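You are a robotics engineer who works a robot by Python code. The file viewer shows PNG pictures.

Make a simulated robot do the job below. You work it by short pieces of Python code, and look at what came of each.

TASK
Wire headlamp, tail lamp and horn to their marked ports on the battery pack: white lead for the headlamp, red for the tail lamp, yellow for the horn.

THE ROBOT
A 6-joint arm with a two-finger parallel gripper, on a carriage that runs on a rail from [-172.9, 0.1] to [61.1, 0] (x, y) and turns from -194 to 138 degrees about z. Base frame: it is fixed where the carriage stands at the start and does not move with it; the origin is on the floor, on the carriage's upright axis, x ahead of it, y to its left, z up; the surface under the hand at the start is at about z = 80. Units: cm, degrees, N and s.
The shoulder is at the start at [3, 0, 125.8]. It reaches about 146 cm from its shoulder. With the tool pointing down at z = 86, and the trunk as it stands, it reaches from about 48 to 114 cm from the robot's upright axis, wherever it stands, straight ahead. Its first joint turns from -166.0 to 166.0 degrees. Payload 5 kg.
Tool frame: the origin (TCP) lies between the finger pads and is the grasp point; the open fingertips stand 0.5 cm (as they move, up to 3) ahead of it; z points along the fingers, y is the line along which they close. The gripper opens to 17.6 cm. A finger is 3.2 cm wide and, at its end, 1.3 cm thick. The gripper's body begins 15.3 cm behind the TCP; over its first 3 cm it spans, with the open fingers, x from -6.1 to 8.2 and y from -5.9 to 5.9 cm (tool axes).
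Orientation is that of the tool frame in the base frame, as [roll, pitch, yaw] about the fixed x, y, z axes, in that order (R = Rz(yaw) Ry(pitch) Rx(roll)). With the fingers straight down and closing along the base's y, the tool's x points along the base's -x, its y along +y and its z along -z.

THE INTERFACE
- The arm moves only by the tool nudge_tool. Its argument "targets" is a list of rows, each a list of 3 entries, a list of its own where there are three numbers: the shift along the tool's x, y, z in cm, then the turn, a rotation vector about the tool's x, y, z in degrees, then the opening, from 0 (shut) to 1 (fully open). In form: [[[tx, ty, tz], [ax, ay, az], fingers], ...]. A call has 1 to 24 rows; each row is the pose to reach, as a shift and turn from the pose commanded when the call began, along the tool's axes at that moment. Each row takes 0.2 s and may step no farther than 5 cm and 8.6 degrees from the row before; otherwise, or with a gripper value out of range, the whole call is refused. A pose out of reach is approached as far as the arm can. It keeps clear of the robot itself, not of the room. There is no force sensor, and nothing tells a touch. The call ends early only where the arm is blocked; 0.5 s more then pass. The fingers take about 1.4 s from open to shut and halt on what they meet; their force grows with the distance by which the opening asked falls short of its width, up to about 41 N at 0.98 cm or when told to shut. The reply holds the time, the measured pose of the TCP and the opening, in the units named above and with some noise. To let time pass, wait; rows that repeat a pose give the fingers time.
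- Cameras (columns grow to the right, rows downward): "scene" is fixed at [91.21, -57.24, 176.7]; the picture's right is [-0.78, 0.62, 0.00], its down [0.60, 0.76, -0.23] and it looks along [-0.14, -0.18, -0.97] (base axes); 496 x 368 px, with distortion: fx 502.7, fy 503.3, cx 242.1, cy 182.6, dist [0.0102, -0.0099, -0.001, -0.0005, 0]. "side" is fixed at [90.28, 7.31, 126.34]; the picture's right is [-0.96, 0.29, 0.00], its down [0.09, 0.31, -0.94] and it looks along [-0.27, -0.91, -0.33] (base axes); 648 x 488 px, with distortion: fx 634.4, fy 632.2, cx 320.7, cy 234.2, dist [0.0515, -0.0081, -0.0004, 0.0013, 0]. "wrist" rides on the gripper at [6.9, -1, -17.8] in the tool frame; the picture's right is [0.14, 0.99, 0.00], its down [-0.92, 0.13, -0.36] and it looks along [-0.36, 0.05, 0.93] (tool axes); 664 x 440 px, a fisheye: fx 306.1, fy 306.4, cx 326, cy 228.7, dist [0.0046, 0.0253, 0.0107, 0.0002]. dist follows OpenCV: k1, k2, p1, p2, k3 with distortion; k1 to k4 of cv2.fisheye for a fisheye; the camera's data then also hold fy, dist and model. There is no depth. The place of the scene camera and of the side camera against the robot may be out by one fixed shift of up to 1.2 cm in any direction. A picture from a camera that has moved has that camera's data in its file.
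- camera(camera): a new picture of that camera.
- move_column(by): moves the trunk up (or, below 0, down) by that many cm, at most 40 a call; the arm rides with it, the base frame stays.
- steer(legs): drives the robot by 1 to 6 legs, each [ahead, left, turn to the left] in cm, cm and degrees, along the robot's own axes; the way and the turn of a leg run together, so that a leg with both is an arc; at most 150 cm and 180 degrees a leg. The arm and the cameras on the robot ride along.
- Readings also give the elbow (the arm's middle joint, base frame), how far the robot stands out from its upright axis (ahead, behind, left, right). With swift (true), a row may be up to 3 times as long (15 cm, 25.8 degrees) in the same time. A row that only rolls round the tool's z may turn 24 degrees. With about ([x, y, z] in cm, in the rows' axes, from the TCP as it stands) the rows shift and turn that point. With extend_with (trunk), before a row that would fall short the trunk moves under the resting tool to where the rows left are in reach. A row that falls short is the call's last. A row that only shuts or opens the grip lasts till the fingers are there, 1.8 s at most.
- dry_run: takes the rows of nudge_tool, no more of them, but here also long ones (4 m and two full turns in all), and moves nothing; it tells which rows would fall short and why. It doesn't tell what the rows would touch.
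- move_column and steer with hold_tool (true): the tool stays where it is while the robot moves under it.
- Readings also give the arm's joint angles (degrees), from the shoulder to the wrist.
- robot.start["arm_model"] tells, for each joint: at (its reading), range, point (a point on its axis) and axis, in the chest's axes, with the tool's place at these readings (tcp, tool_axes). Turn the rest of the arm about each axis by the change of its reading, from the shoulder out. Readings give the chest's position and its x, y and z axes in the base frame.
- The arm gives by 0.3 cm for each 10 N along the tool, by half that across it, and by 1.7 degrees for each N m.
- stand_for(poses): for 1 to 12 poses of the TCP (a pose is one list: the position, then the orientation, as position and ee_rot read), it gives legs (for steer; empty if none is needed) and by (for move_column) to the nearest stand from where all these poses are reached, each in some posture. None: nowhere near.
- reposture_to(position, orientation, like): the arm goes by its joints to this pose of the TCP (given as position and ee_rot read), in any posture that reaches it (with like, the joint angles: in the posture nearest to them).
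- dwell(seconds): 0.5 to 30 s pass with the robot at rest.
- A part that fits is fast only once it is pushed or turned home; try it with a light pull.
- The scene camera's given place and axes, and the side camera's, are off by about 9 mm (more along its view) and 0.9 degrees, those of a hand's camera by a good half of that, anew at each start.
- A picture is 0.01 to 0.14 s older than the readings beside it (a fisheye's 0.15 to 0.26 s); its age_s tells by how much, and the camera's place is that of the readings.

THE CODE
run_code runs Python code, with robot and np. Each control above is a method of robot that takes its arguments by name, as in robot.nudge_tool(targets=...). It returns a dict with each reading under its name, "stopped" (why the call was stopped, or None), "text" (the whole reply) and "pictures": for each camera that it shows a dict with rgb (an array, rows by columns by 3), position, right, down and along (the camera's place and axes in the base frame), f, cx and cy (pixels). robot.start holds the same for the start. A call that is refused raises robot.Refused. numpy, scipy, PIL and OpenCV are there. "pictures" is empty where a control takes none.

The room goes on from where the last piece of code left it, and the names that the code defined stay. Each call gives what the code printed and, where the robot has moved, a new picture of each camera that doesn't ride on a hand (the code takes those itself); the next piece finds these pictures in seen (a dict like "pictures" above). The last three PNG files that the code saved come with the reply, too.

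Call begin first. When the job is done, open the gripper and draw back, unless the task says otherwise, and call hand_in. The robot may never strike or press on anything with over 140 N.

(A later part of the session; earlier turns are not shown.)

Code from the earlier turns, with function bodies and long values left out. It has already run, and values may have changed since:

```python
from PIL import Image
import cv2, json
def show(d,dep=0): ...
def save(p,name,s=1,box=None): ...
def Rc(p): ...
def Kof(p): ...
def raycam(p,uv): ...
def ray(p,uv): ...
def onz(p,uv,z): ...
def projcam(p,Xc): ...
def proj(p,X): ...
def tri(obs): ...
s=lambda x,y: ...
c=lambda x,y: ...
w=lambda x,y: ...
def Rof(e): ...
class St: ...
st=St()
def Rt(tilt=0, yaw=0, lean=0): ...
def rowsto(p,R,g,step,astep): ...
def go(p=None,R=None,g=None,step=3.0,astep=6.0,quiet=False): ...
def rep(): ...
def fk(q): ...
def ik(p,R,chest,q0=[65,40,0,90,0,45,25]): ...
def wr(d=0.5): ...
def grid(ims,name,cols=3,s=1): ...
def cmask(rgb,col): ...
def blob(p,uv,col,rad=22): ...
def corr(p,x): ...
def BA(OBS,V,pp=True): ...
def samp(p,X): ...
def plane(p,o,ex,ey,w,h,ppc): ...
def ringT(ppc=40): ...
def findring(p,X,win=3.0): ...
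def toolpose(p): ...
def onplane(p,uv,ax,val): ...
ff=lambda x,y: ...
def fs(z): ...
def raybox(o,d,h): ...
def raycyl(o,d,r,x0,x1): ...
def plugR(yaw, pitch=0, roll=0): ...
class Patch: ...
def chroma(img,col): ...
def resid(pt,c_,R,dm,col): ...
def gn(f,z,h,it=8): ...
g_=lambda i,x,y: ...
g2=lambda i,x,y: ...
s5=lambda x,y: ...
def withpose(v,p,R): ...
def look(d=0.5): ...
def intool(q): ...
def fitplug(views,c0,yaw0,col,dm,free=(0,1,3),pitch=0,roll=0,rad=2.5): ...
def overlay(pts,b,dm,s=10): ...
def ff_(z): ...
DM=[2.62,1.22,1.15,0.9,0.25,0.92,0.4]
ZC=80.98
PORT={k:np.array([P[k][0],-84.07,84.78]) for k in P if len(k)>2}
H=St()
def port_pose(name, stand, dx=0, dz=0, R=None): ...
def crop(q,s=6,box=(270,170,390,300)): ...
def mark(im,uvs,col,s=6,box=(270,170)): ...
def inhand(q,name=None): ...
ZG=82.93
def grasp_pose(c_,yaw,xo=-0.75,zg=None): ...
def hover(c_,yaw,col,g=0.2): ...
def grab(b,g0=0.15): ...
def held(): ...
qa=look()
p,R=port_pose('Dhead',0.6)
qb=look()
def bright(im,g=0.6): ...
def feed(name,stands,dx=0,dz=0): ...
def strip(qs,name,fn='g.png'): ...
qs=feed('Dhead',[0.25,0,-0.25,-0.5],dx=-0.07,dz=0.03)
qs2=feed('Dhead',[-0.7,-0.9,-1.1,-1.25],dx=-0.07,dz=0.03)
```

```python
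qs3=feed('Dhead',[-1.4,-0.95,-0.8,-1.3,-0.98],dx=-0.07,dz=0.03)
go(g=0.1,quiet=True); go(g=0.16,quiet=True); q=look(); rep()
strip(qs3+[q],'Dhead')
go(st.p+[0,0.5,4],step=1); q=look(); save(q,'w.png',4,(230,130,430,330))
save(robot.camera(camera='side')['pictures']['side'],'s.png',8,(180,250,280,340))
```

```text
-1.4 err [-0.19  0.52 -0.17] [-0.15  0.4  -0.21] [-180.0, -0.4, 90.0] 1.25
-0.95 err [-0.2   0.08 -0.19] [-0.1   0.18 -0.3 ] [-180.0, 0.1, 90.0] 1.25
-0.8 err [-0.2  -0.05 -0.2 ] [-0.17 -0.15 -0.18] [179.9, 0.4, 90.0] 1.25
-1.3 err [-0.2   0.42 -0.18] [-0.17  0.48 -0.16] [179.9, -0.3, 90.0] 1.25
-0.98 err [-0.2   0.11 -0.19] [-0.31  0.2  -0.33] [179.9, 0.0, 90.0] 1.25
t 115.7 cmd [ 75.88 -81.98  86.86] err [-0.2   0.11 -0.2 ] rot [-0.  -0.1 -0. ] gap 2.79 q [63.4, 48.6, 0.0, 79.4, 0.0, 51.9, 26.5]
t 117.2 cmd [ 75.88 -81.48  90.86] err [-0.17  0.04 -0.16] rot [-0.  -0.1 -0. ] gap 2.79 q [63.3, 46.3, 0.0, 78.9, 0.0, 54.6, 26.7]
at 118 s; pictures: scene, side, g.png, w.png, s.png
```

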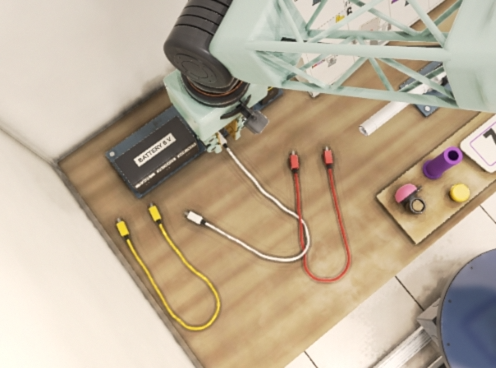

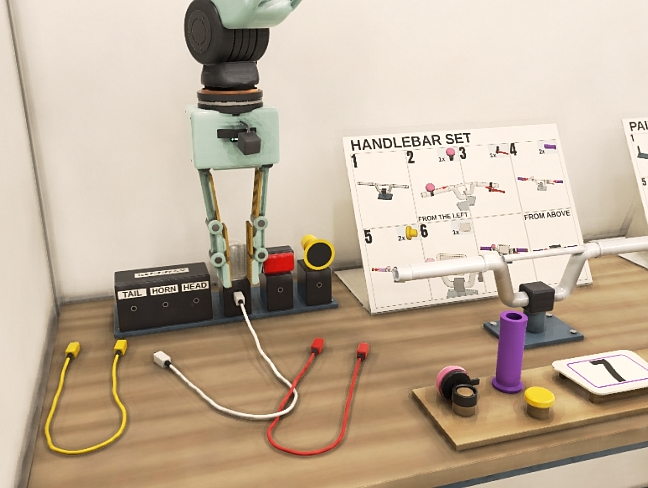

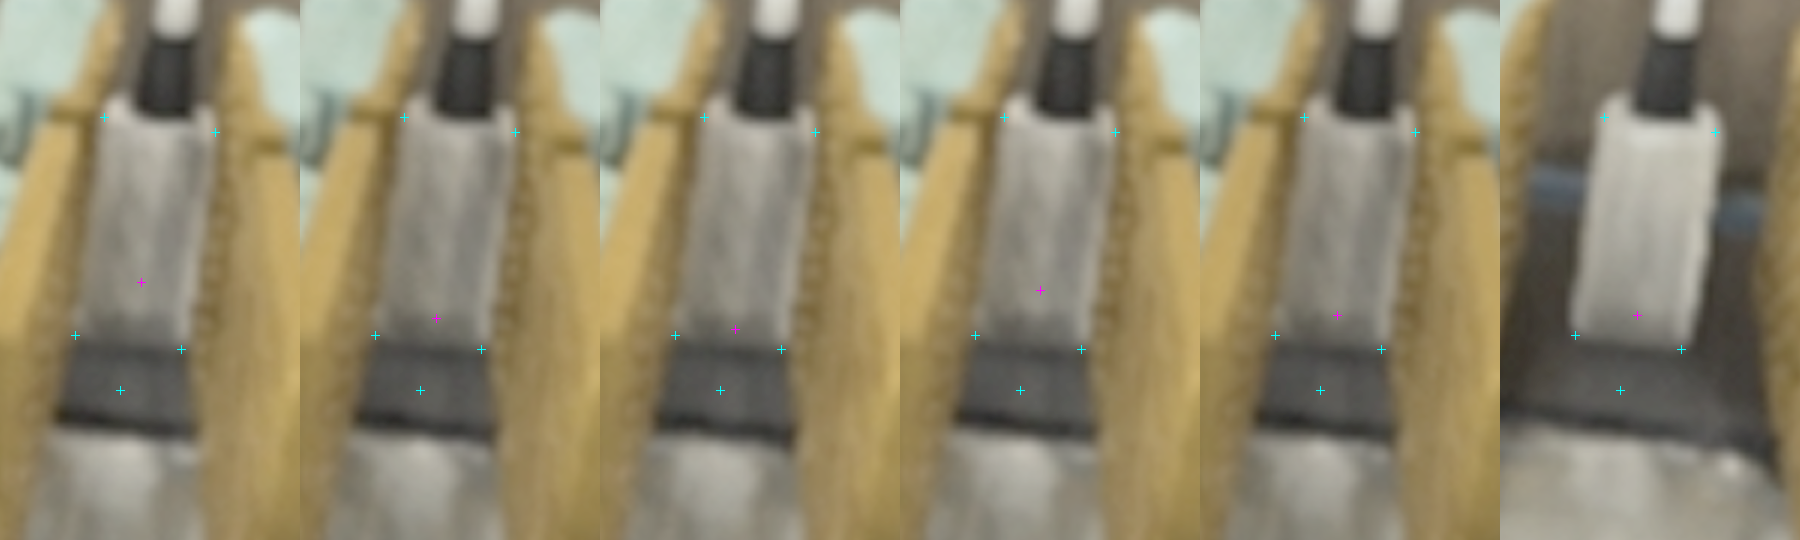

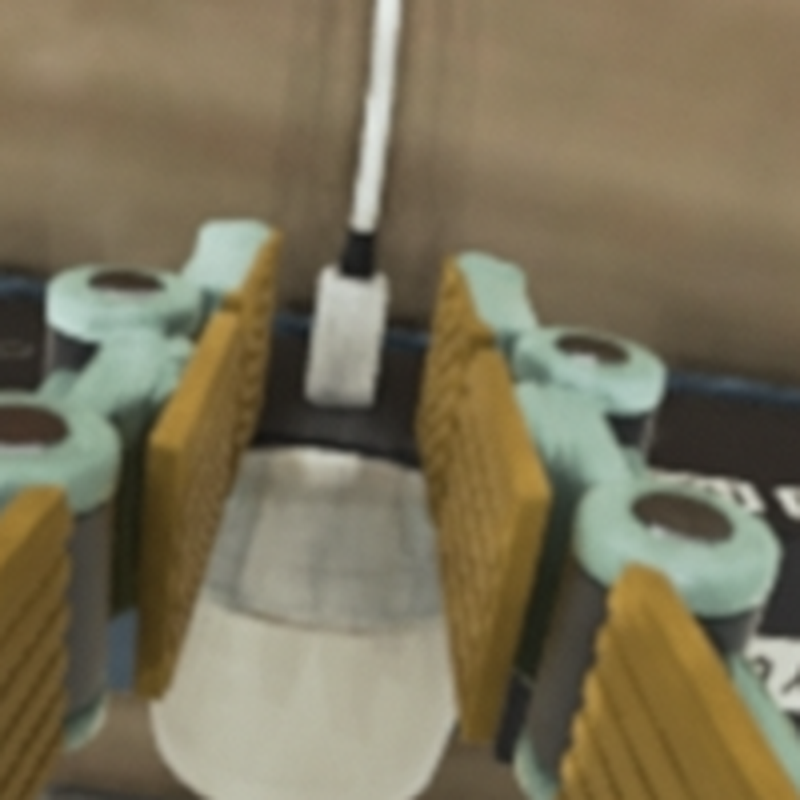

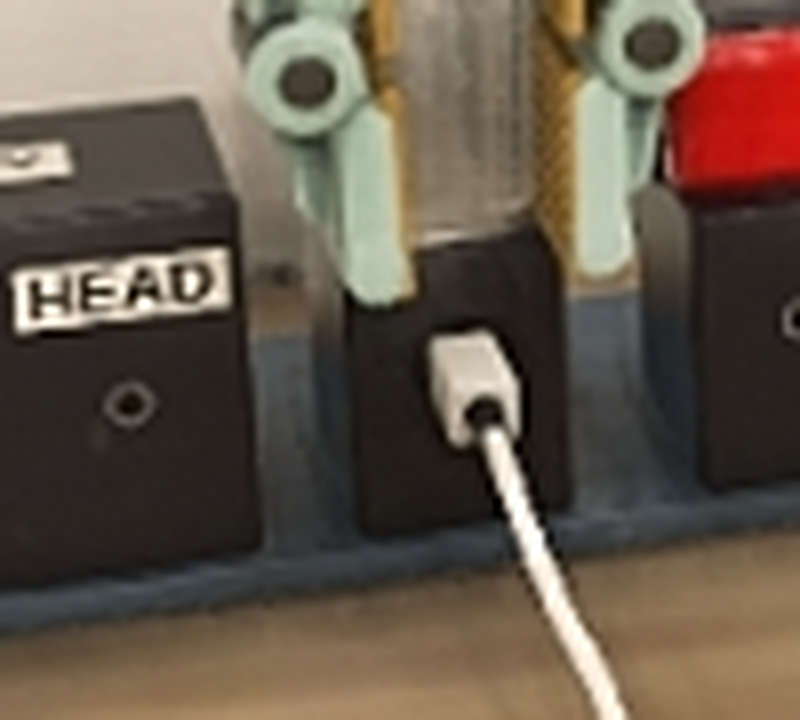

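```python
def topview(q,c=(80,-68),w=50,h=40,ppc=24,z=81.2,fn='t.png'):
    im=plane(q,[c[0],c[1],z],[1,0,0],[0,-1,0],w,h,ppc).copy()
    for x in range(int(np.ceil((c[0]-w/2)/5))*5,int(c[0]+w/2)+1,5):
        u=int((x-c[0]+w/2)*ppc); cv2.line(im,(u,0),(u,12),(0,255,255),1); cv2.putText(im,str(x),(u+2,24),0,.5,(0,255,255),1)
        for y in range(int(np.ceil((c[1]-h/2)/5))*5,int(c[1]+h/2)+1,5):
            v=int((c[1]+h/2-y)*ppc); cv2.circle(im,(u,v),1,(0,255,255),-1); cv2.putText(im,str(y),(2,v-2),0,.5,(0,255,255),1)
    Image.fromarray(im).save(fn)
go([80,-74,93],Rt(0)); q=look(); topview(q)
q,b,pts=hover(np.array([88.4,-74.25,ZC]),27,'w'); Image.fromarray(overlay(pts,b,DM)[0]).save('o.png')
```

```text
t 118.7 cmd [ 80. -74.  93.] err [-0.19 -0.01 -0.16] rot [-0.6 -0.  -0. ] gap 2.79 q [58.4, 41.5, 0.0, 86.4, -0.5, 51.7, 31.8]
fit [ 88.33 -74.28  80.98  25.35   0.     0.  ] 23.002090173558386
at 122 s; pictures: scene, side, t.png, o.png
```

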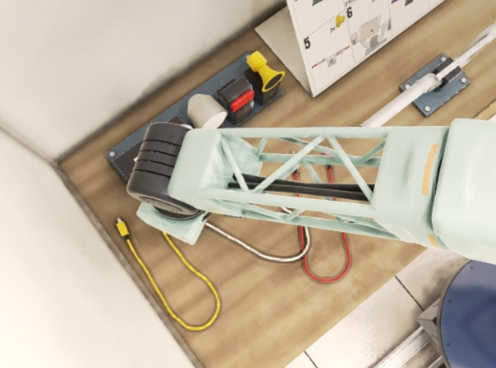

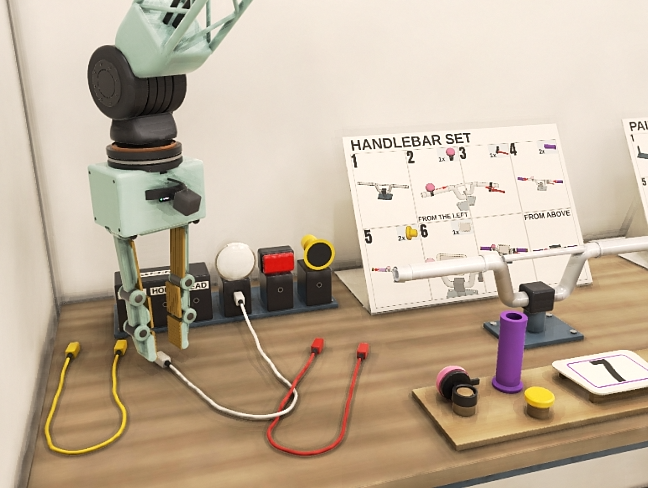

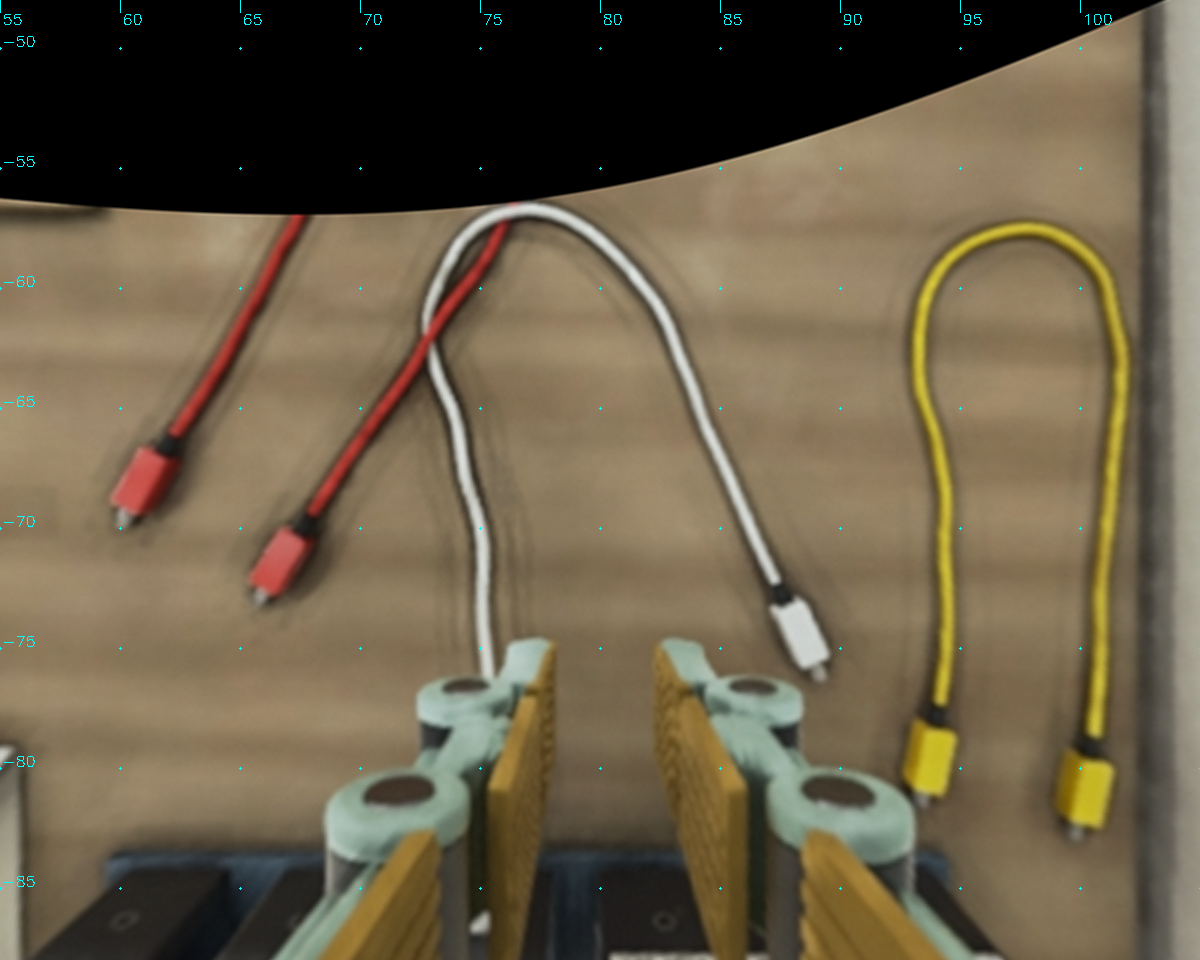

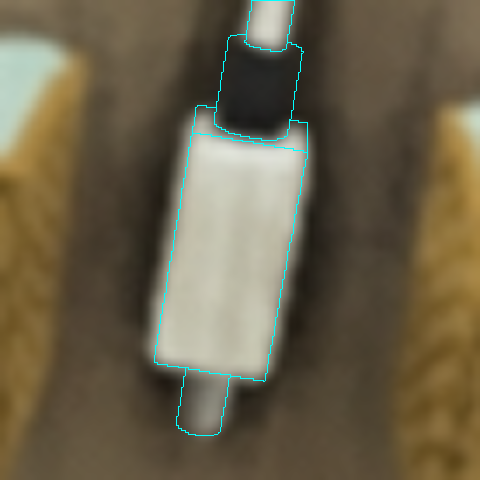

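```python
qs=grab(b); held()
H.c=np.array([-0.86,0,2.05])
go(st.p+[0,0,4],step=0.7); held()
p,R=port_pose('Bhead',2.5); go(p,R,step=1.2,astep=4); held(); qa=look()
p,R=port_pose('Bhead',0.6,-0.05,0.03); go(p,R,step=0.6); held(); qb=look()
strip(list(qs)+[qa,qb],'Bhead')
for q in (qa,qb): print(findring(q,PORT['Bhead'],2.2)[1:3])
```

```text
t 123.5 cmd [ 88.01 -73.61  82.93] err [-0.17 -0.04  0.  ] rot [-0.09 -0.04  0.05] gap 2.6 q [54.2, 50.0, 0.0, 81.7, 0.0, 48.1, 10.4]
t 126.5 cmd [ 88.01 -73.61  82.93] err [-0.15 -0.08 -0.03] rot [-0.18 -0.09  0.15] gap 1.3 q [54.2, 50.0, 0.0, 81.9, 0.0, 48.0, 10.4]
[-0.75  0.    1.95]
t 127.4 cmd [ 88.01 -73.61  83.53] err [-0.11 -0.06 -0.21] rot [-0.18 -0.09  0.05] gap 1.3 q [54.2, 49.7, 0.0, 81.7, -0.1, 48.4, 10.4]
t 127.9 cmd [ 88.01 -73.61  83.53] err [-0.11 -0.06 -0.2 ] rot [-0.09 -0.04  0.05] gap 1.3 q [54.2, 49.7, 0.0, 81.7, 0.0, 48.4, 10.4]
t 129.5 cmd [ 88.01 -73.61  87.53] err [-0.3  -0.06 -0.2 ] rot [-0.18 -0.09  0.05] gap 1.29 q [54.2, 47.6, 0.0, 80.8, 0.0, 51.4, 10.4]
t 131.3 cmd [ 82.35 -78.5   86.83] err [-0.3   0.06 -0.2 ] rot [-0.1 -0.1 -0.2] gap 1.29 q [58.8, 48.7, 0.0, 79.2, 0.0, 52.0, 31.4]
t 132.9 cmd [ 82.3  -80.4   86.86] err [-0.23 -0.09 -0.2 ] rot [ 0.3 -0.2 -0.2] gap 1.29 q [59.6, 50.2, 0.0, 75.9, 0.3, 54.0, 30.4]
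(0.784227192401886, array([ 82.28, -84.07,  84.83]))
(0.7365914583206177, array([ 82.35, -84.07,  84.86]))
at 133 s; pictures: scene, side, g.png
```

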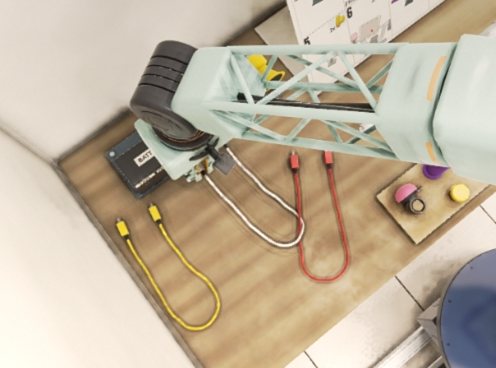

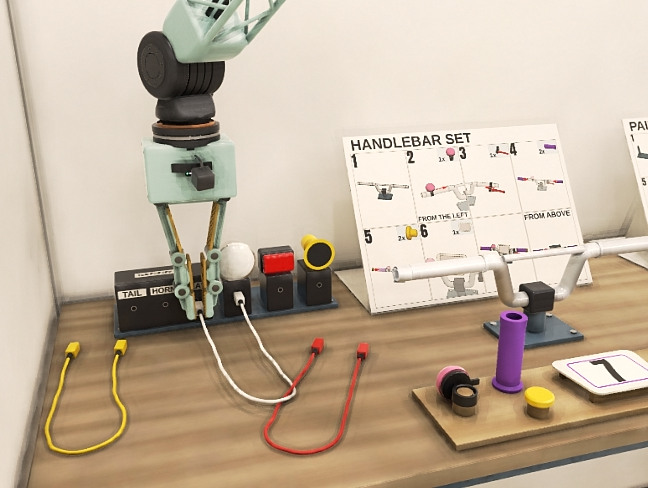

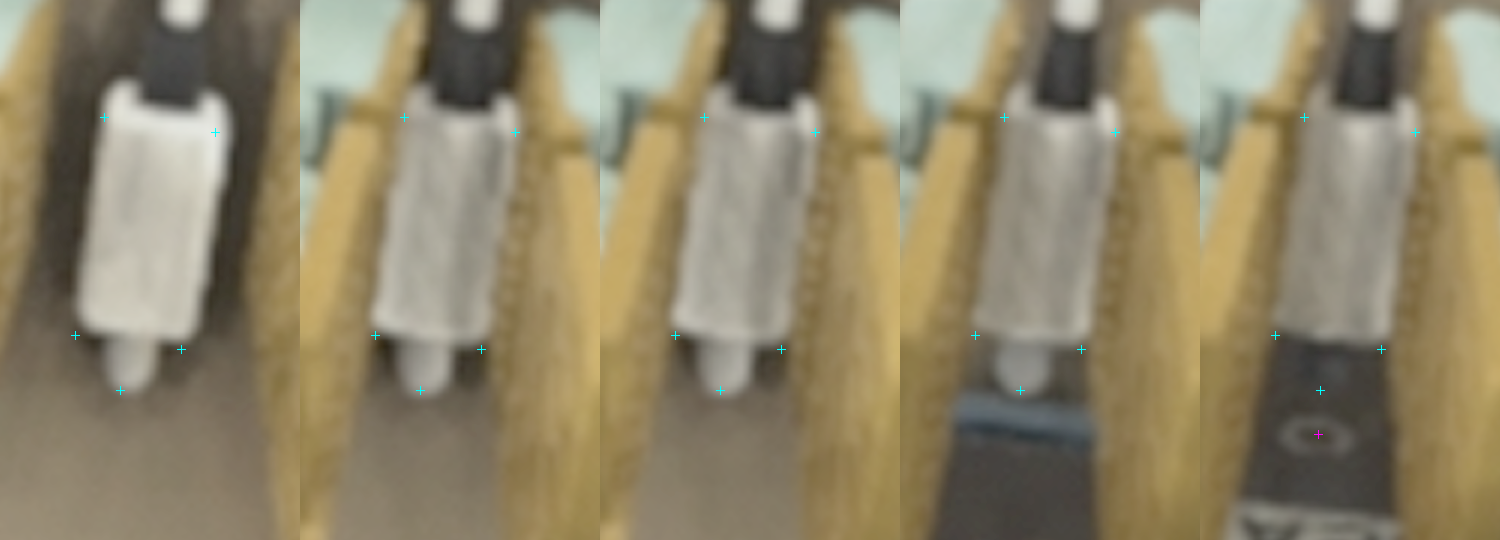

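```python
H.c=np.array([-0.75,0,2.05])
qs=feed('Bhead',[0.25,0,-0.25,-0.5],dx=-0.07,dz=0.03); strip(qs,'Bhead')
```

```text
0.25 err [-0.12  0.1  -0.29] [-0.19  0.11 -0.16] [179.8, -0.1, 89.9] 1.29
0 err [-0.09  0.01 -0.19] [-0.09 -0.04 -0.24] [179.9, -0.1, 90.0] 1.29
-0.25 err [-0.19  0.11 -0.1 ] [-0.01  0.13 -0.22] [179.7, -0.2, 89.7] 1.29
-0.5 err [-0.16  0.1  -0.09] [-0.07  0.15 -0.3 ] [179.9, -0.3, 89.8] 1.29
at 139 s; pictures: scene, side, g.png
```

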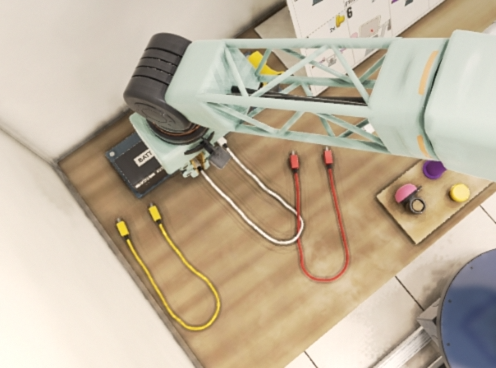

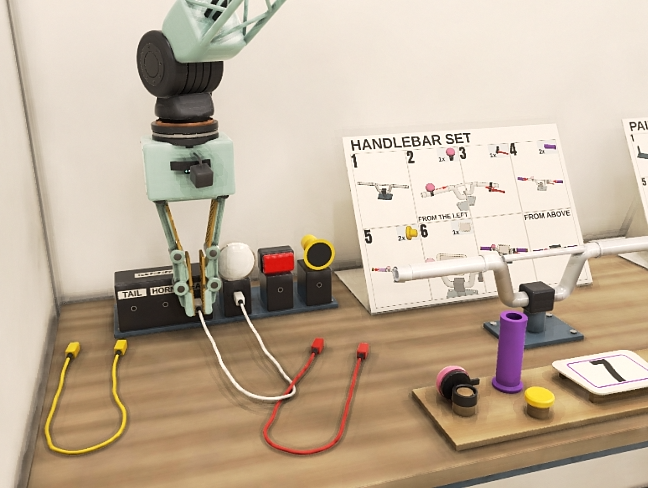

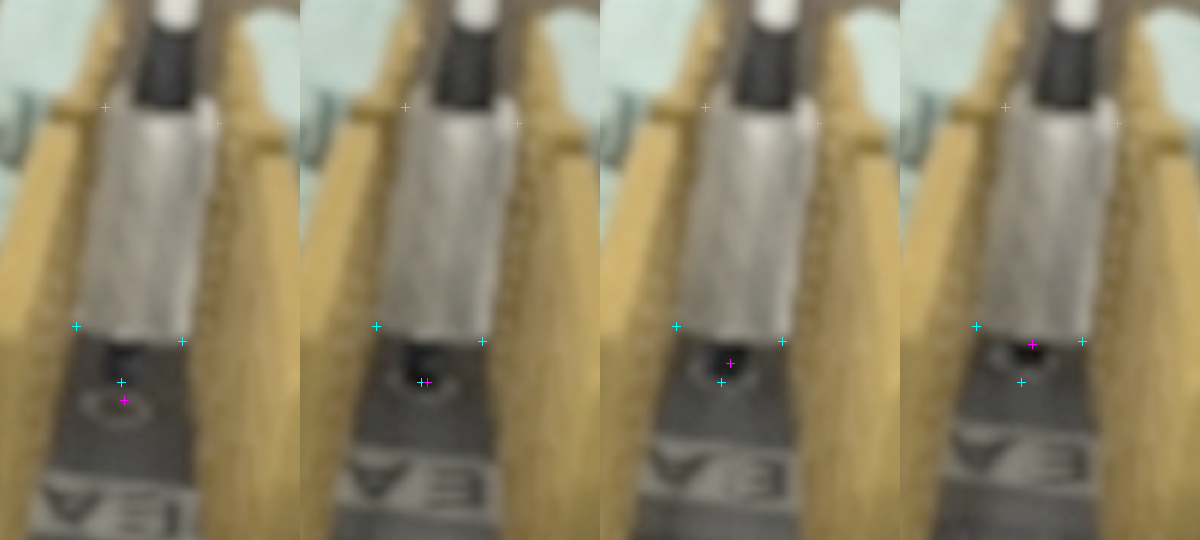

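```python
qs=feed('Bhead',[-0.9,-1.15,-1.35,-0.8,-1.25,-0.98],dx=-0.07,dz=0.03); strip(qs,'Bhead')
```

```text
-0.9 err [-0.17  0.34 -0.21] [-0.21  0.4  -0.1 ] [180.0, -0.4, 89.8] 1.29
-1.15 err [-0.13  0.27 -0.24] [-0.1  0.2 -0.1] [180.0, -0.4, 89.8] 1.29
-1.35 err [-0.13  0.41 -0.21] [-0.18  0.43 -0.14] [179.9, -0.6, 89.9] 1.29
-0.8 err [-0.14 -0.12 -0.24] [-0.16 -0.23 -0.23] [179.7, -0.1, 90.0] 1.29
-1.25 err [-0.13  0.31 -0.22] [-0.05  0.26 -0.19] [179.9, -0.5, 89.9] 1.29
-0.98 err [-0.14  0.05 -0.23] [-0.05 -0.02 -0.05] [179.7, -0.2, 89.9] 1.29
at 146 s; pictures: scene, side, g.png
```

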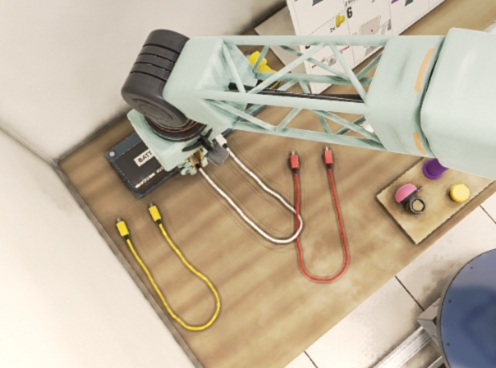

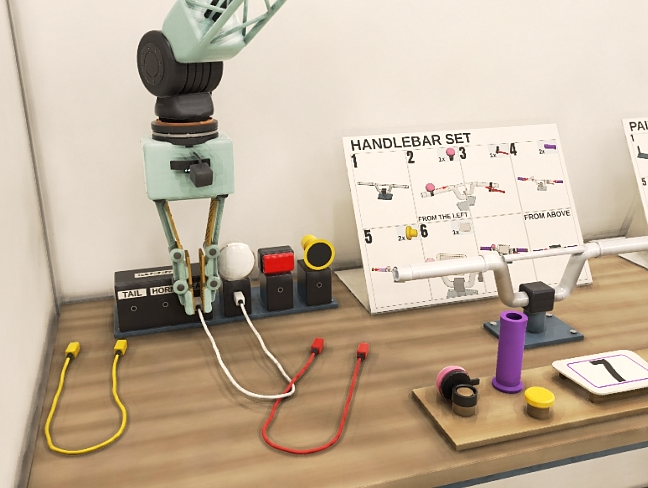

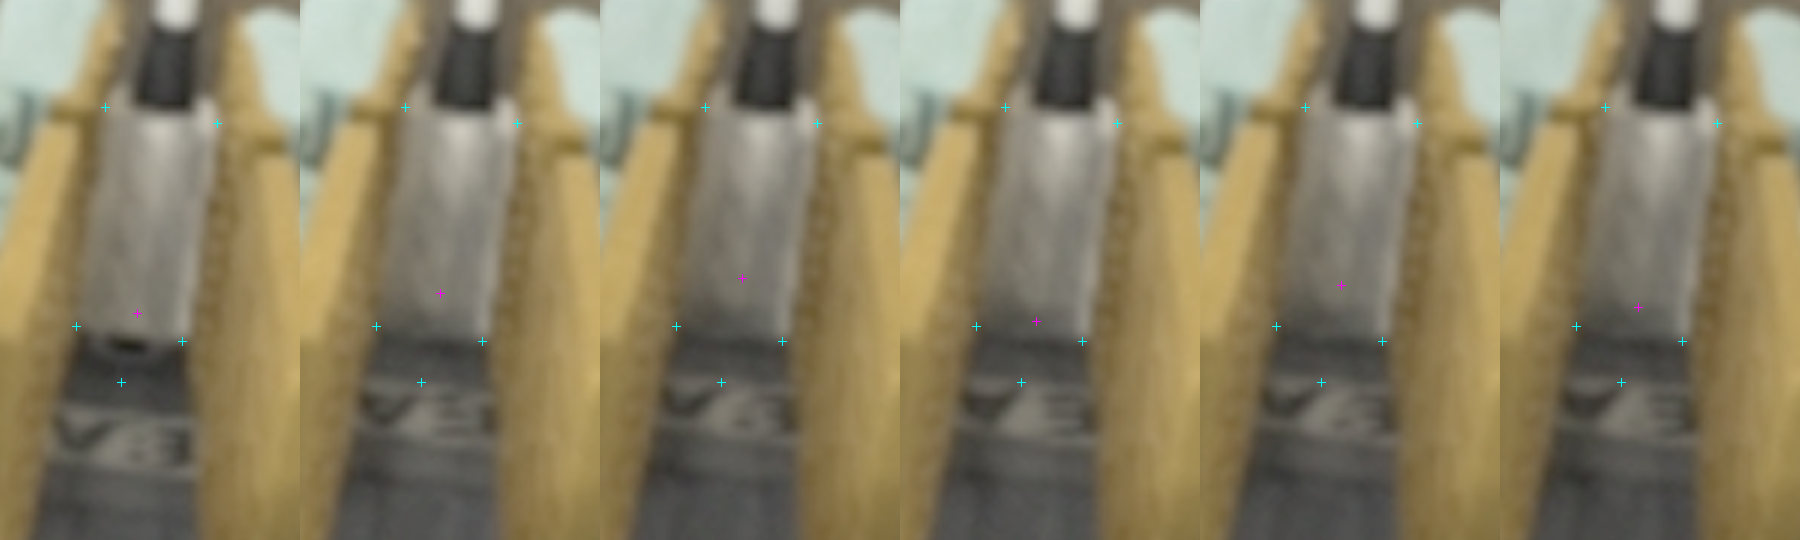

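```python
def release():
    go(g=0.1,quiet=True); go(g=0.16,quiet=True); go(st.p+[0,0.5,4],step=1,quiet=True); go(st.p+[0,3,3])
release()
go([72,-68,96],Rt(0),g=0.6); q=look(); topview(q,(72,-66),50,44); save(q,'w.png',2)
print(tri([g_(0,24,123),g_(1,704,199),g_(6,36,953),g_(7,843,1238),g_(8,1481,1012),g2(10,680,143)]))
save(robot.camera(camera='side')['pictures']['side'],'s.png',3,(0,200,420,488))
```

```text
t 150.2 cmd [ 82.28 -78.59  93.86] err [-0.17  0.04 -0.22] rot [-0.5 -0.1 -0.2] gap 2.76 q [58.8, 45.3, 0.0, 77.1, -0.3, 57.2, 31.4]
t 151.8 cmd [ 72. -68.  96.] err [-0.09  0.07 -0.11] rot [-0.  -0.2 -0.2] gap 10.54 q [61.5, 33.5, 0.0, 98.9, 0.3, 47.5, 28.4]
(array([ 56.82, -66.66,  92.83]), [0.24, 0.18, 0.05, 0.27, 0.18, 0.08])
at 152 s; pictures: scene, side, t.png, w.png, s.png
```

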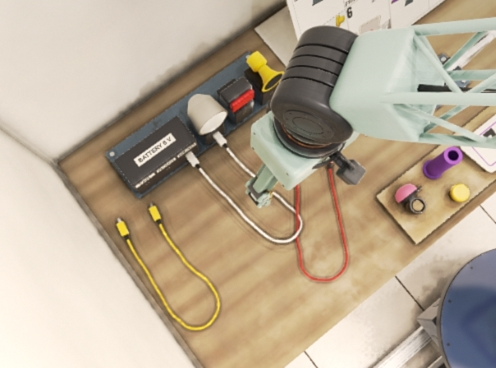

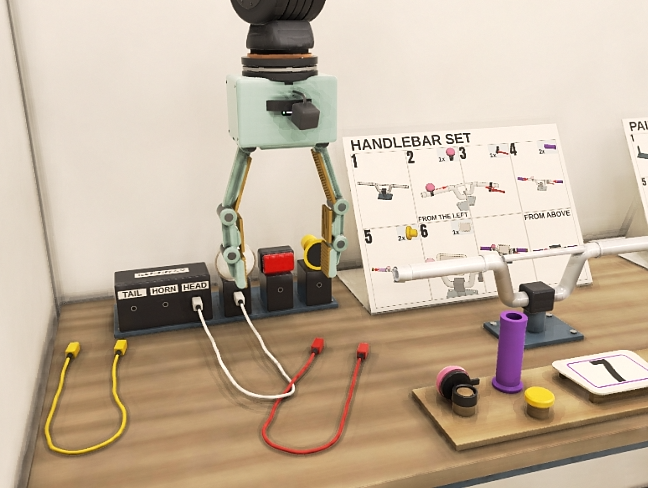

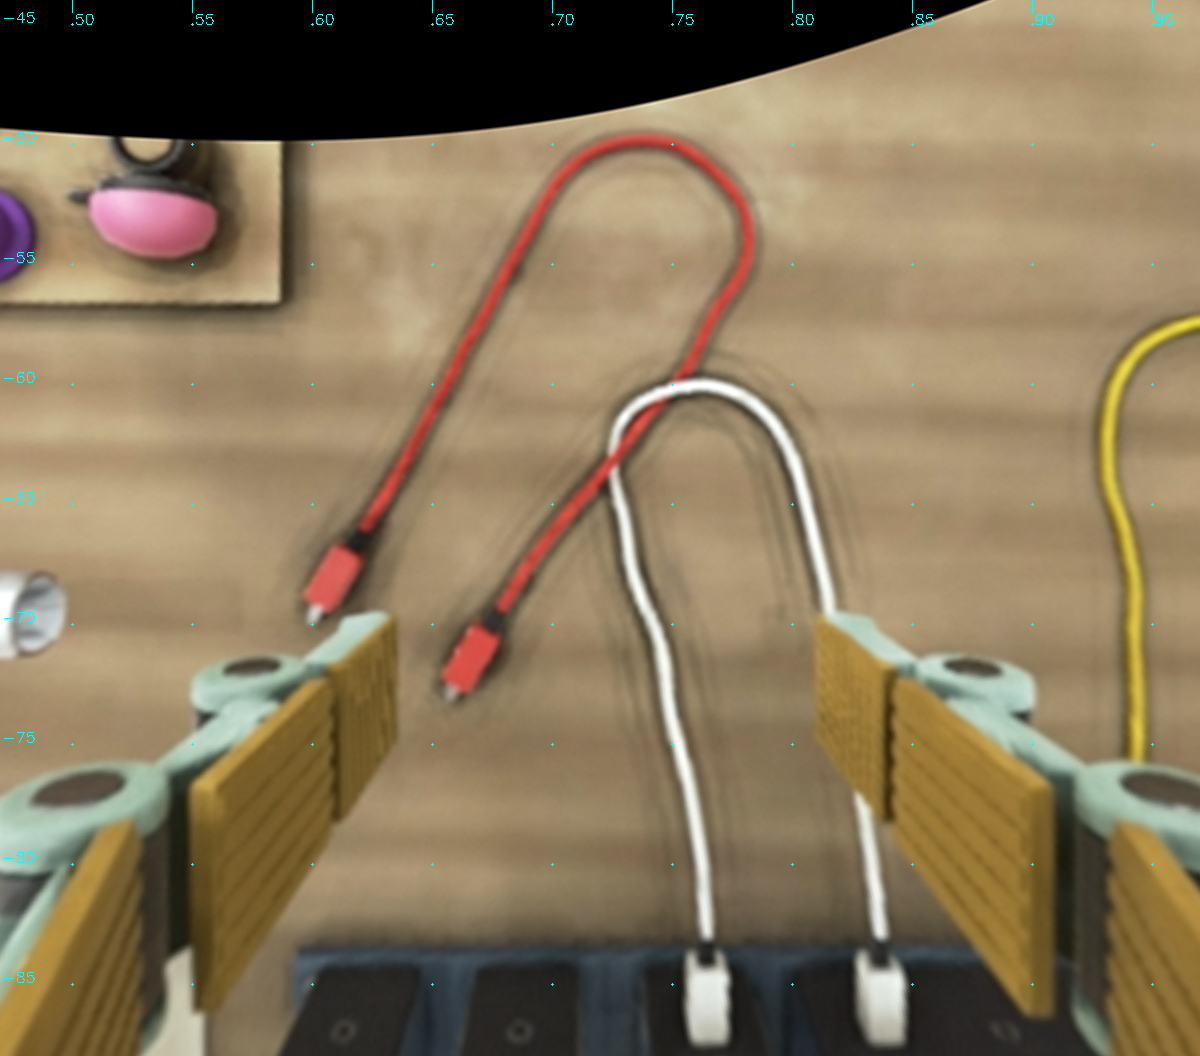

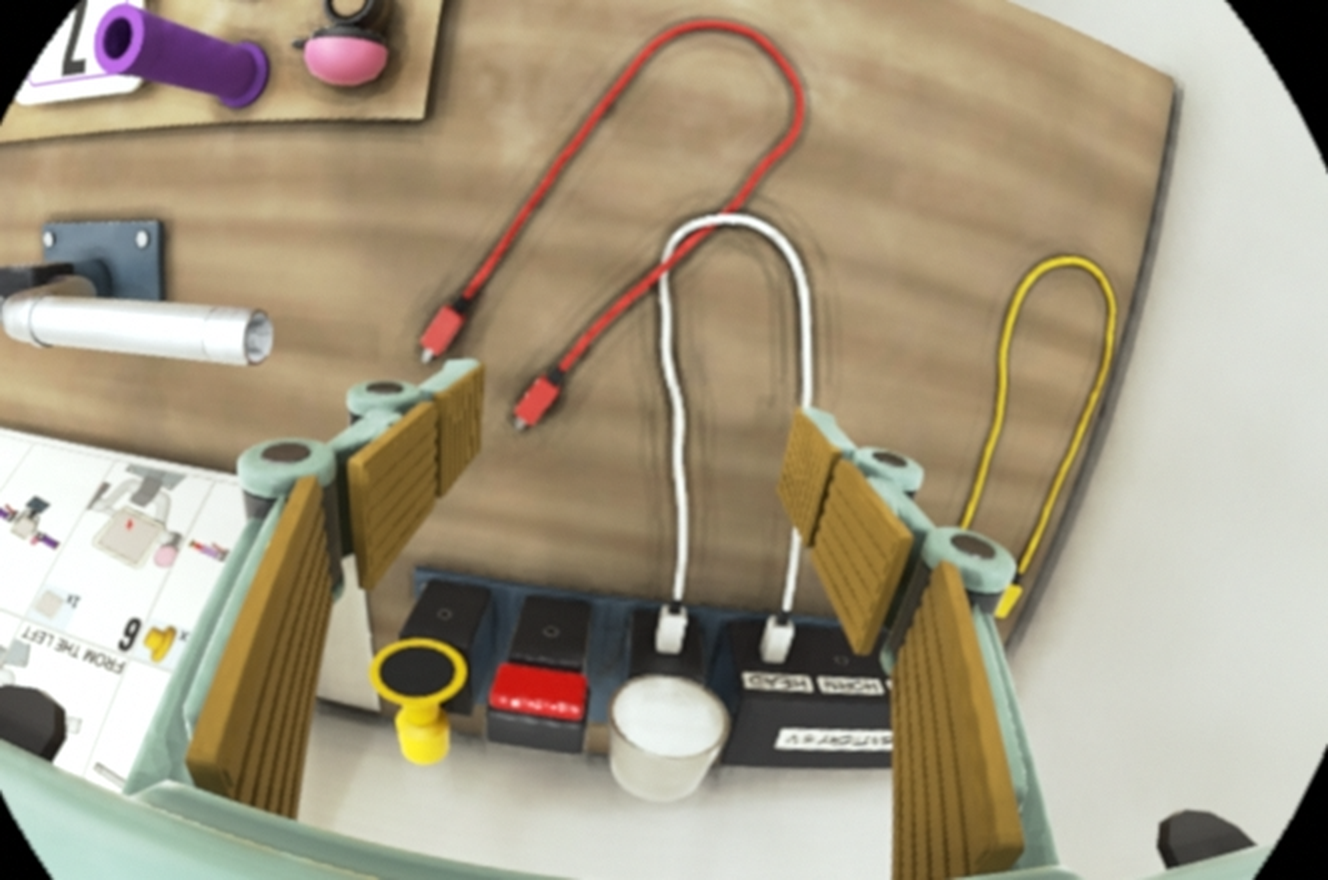

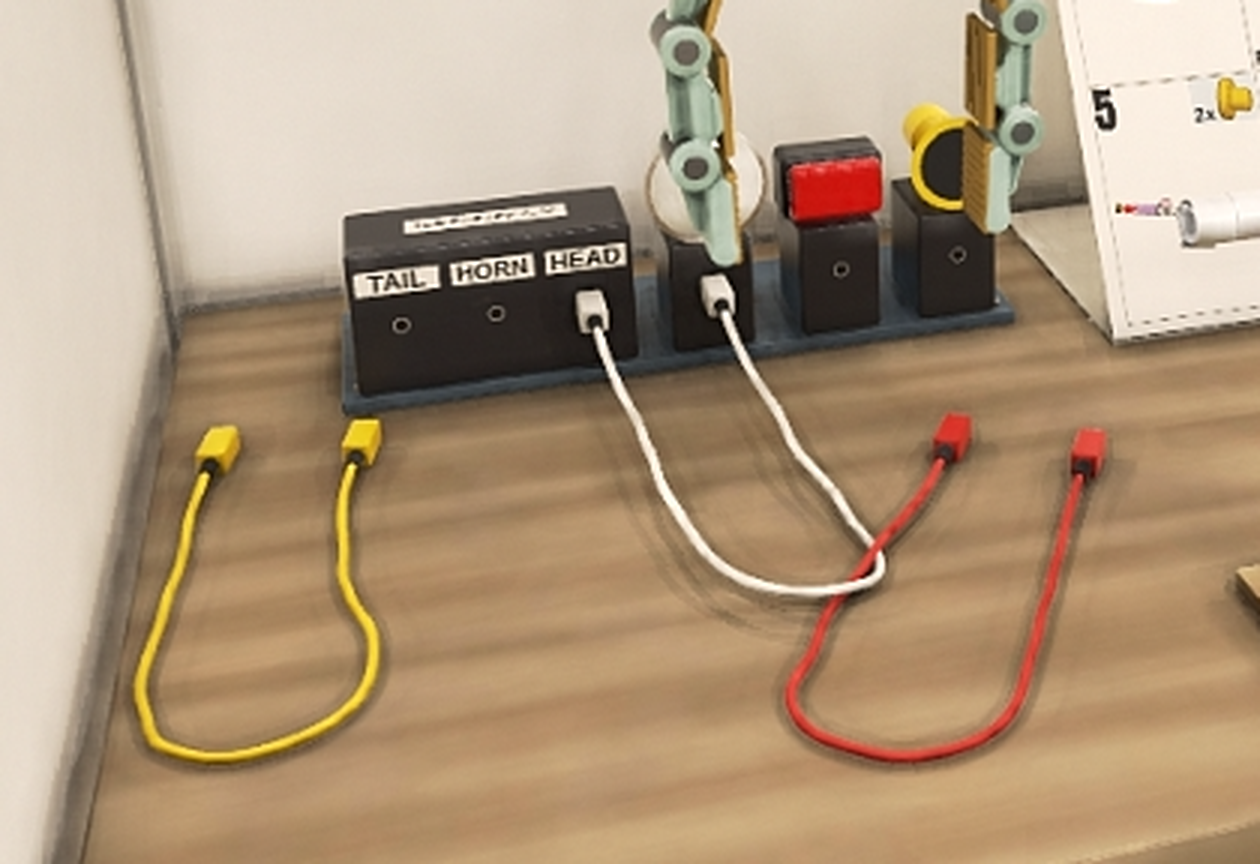

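```python
go([88,-72,97],Rt(0),g=0.2)
q,b,pts=hover(np.array([93.85,-79.55,ZC]),-6,'y',g=0.18); Image.fromarray(overlay(pts,b,DM)[0]).save('o.png'); rep(); save(q,'w.png',2)
```

```text
t 154.0 cmd [ 88. -72.  97.] err [-0.01 -0.07 -0.1 ] rot [0.3 0.3 0. ] gap 3.47 q [53.5, 42.5, 0.0, 78.7, -0.1, 59.2, 36.6]
fit [ 93.88 -79.57  80.98 -11.04   0.     0.  ] 15.15855318861435
t 156.7 cmd [ 93.93 -78.8   85.43] err [-0.24 -0.01 -0.29] rot [ 0.19 -0.12  0.1 ] gap 3.15 q [53.3, 55.3, 0.0, 66.1, 0.3, 58.7, 42.5]
at 157 s; pictures: scene, side, o.png, w.png
```

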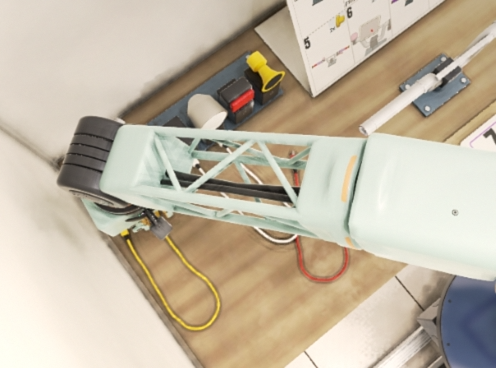

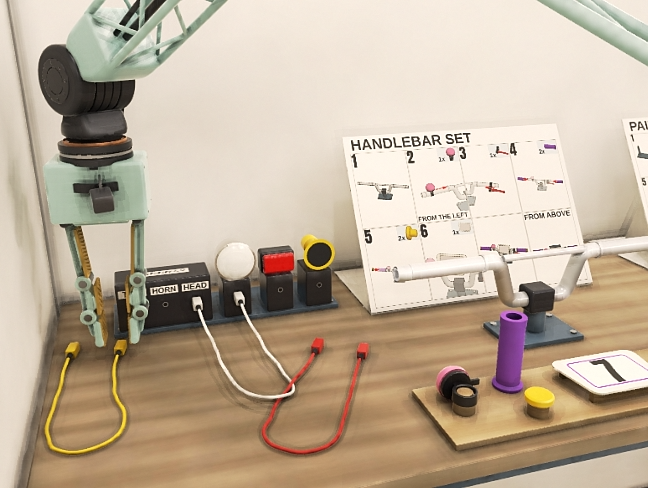

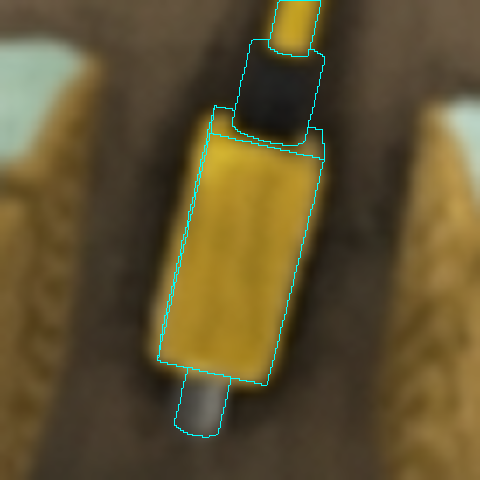

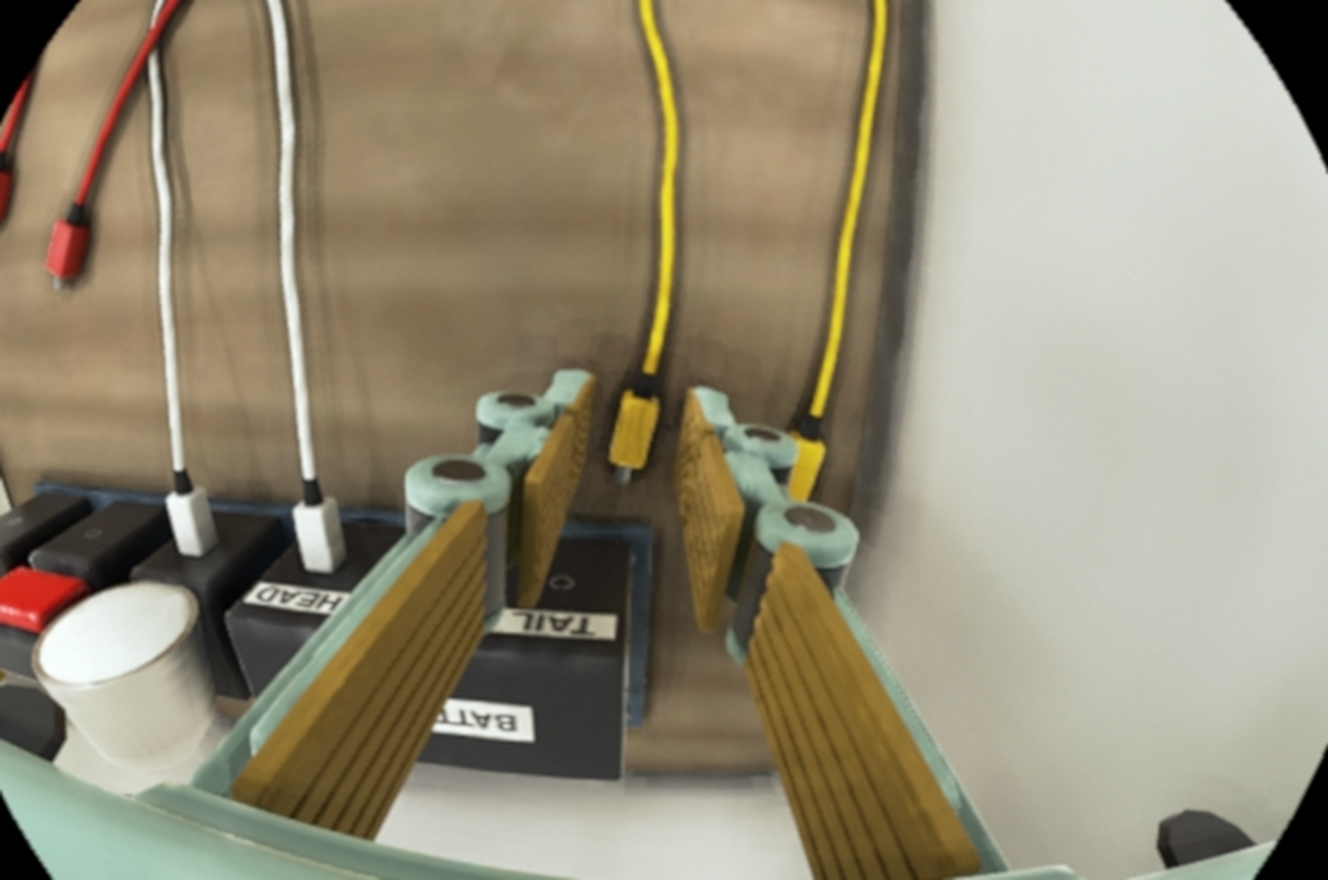

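```python
qs=grab(b); held()
go(st.p+[0,0,1.0],step=0.5)
go([93.2,-65.5,84.5],Rt(0,10),step=1.0,astep=3); held()
go([93.2,-65.5,ZG+0.1],step=0.4)
go(g=0.1,quiet=True); go(g=0.16,quiet=True); go(st.p+[0,0,5],step=1)
go([86,-64,97],Rt(0),g=0.7); q=look(); topview(q,(80,-66),50,44)
```

```text
t 158.4 cmd [ 94.03 -78.83  82.93] err [-0.22 -0.1   0.02] rot [ 0.2  -0.04  0.04] gap 2.69 q [53.2, 56.5, 0.0, 66.3, 0.2, 57.2, 47.7]
t 161.4 cmd [ 94.03 -78.83  82.93] err [-0.23 -0.14 -0.08] rot [-0.   -0.    0.04] gap 1.26 q [53.2, 56.5, 0.0, 66.5, 0.1, 56.9, 47.8]
[-0.75  0.    1.95]
t 162.4 cmd [ 94.03 -78.83  83.53] err [-0.14 -0.14 -0.19] rot [-0.   -0.    0.04] gap 1.26 q [53.2, 56.2, 0.0, 66.4, 0.1, 57.4, 47.8]
t 162.9 cmd [ 94.03 -78.83  83.53] err [-0.14 -0.14 -0.22] rot [-0.   -0.    0.04] gap 1.26 q [53.2, 56.2, 0.0, 66.4, 0.1, 57.4, 47.8]
t 163.6 cmd [ 94.03 -78.83  84.53] err [-0.2  -0.09 -0.12] rot [-0.   -0.    0.04] gap 1.26 q [53.2, 55.7, 0.0, 66.2, 0.1, 58.1, 47.8]
t 166.9 cmd [ 93.2 -65.5  84.5] err [-0.18 -0.05  0.  ] rot [ 0.08  0.12 -0.1 ] gap 1.26 q [48.3, 46.9, 0.0, 86.6, 0.1, 46.5, 31.6]
t 168.0 cmd [ 93.2  -65.5   83.03] err [-0.06  0.02 -0.2 ] rot [ 0.13 -0.18 -0.1 ] gap 1.26 q [48.4, 47.8, 0.0, 87.2, 0.3, 44.9, 31.5]
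t 170.7 cmd [ 93.2  -65.5   88.03] err [-0.27  0.1  -0.12] rot [ 0.05 -0.3  -0.1 ] gap 2.75 q [48.4, 44.9, 0.0, 86.0, 0.3, 48.8, 31.5]
t 171.9 cmd [ 86. -64.  97.] err [-0.    0.02 -0.01] rot [-0.2 -0.3  0. ] gap 12.3 q [51.4, 36.1, 0.0, 92.0, 0.2, 51.6, 38.4]
at 172 s; pictures: scene, side, t.png
```

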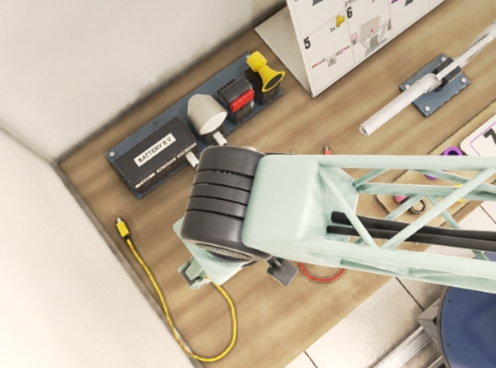

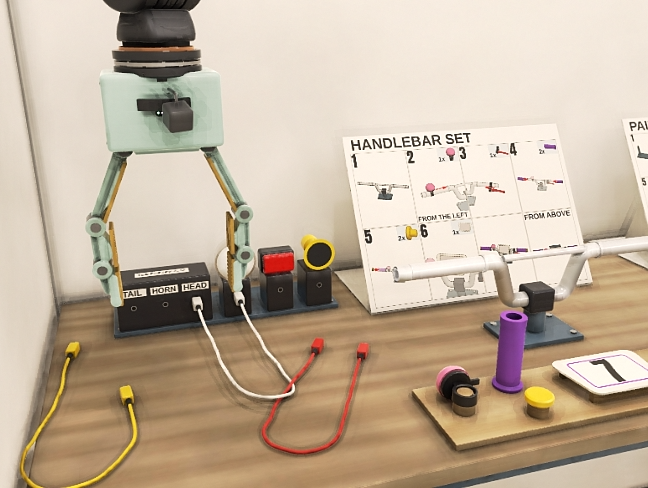

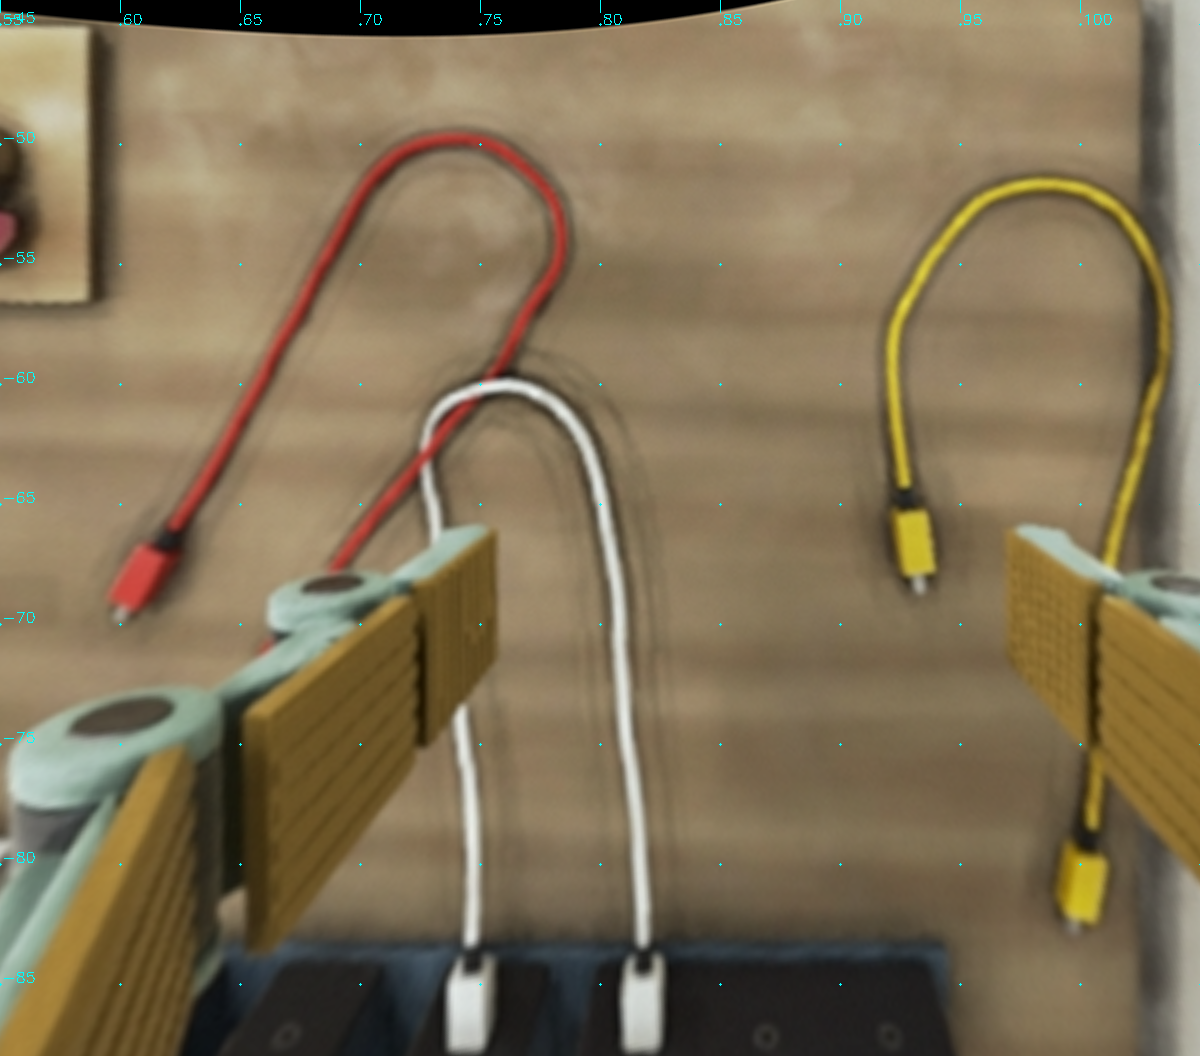

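```python
go([72,-68,95],Rt(0,-15),g=0.2)
q,b,pts=hover(np.array([66.6,-71.3,ZC]),-31,'r',g=0.18); Image.fromarray(overlay(pts,b,DM)[0]).save('o.png')
assert np.linalg.norm(b[:2]-[66.6,-71.3])<0.6
qs=grab(b); held(); H.c=np.array([-0.8,0,2.05]); strip(qs,None)
```

```text
t 173.8 cmd [ 72. -68.  95.] err [-0.33  0.02 -0.19] rot [ 0.04 -0.63 -0.  ] gap 3.52 q [61.7, 33.8, 0.0, 99.8, 0.7, 46.0, 42.8]
fit [ 66.64 -71.39  80.98 -31.55   0.     0.  ] 11.656703407417162
t 177.6 cmd [ 67.04 -70.75  82.93] err [-0.21  0.17 -0.06] rot [-0.05 -0.09  0.05] gap 2.6 q [65.6, 41.4, 0.0, 102.6, 0.2, 35.9, 55.9]
t 180.6 cmd [ 67.04 -70.75  82.93] err [-0.17 -0.01 -0.11] rot [ 0.03 -0.14  0.05] gap 1.33 q [65.6, 41.5, 0.0, 102.5, 0.2, 35.9, 55.9]
[-0.75  0.    1.95]
t 181.5 cmd [ 67.04 -70.75  83.53] err [-0.23  0.03 -0.31] rot [-0.05 -0.09  0.05] gap 1.31 q [65.6, 41.2, 0.0, 102.5, 0.2, 36.2, 55.9]
t 182.0 cmd [ 67.04 -70.75  83.53] err [-0.23  0.03 -0.28] rot [ 0.03 -0.14  0.05] gap 1.31 q [65.6, 41.2, 0.0, 102.4, 0.2, 36.3, 55.9]
at 182 s; pictures: scene, side, o.png, g.png
```

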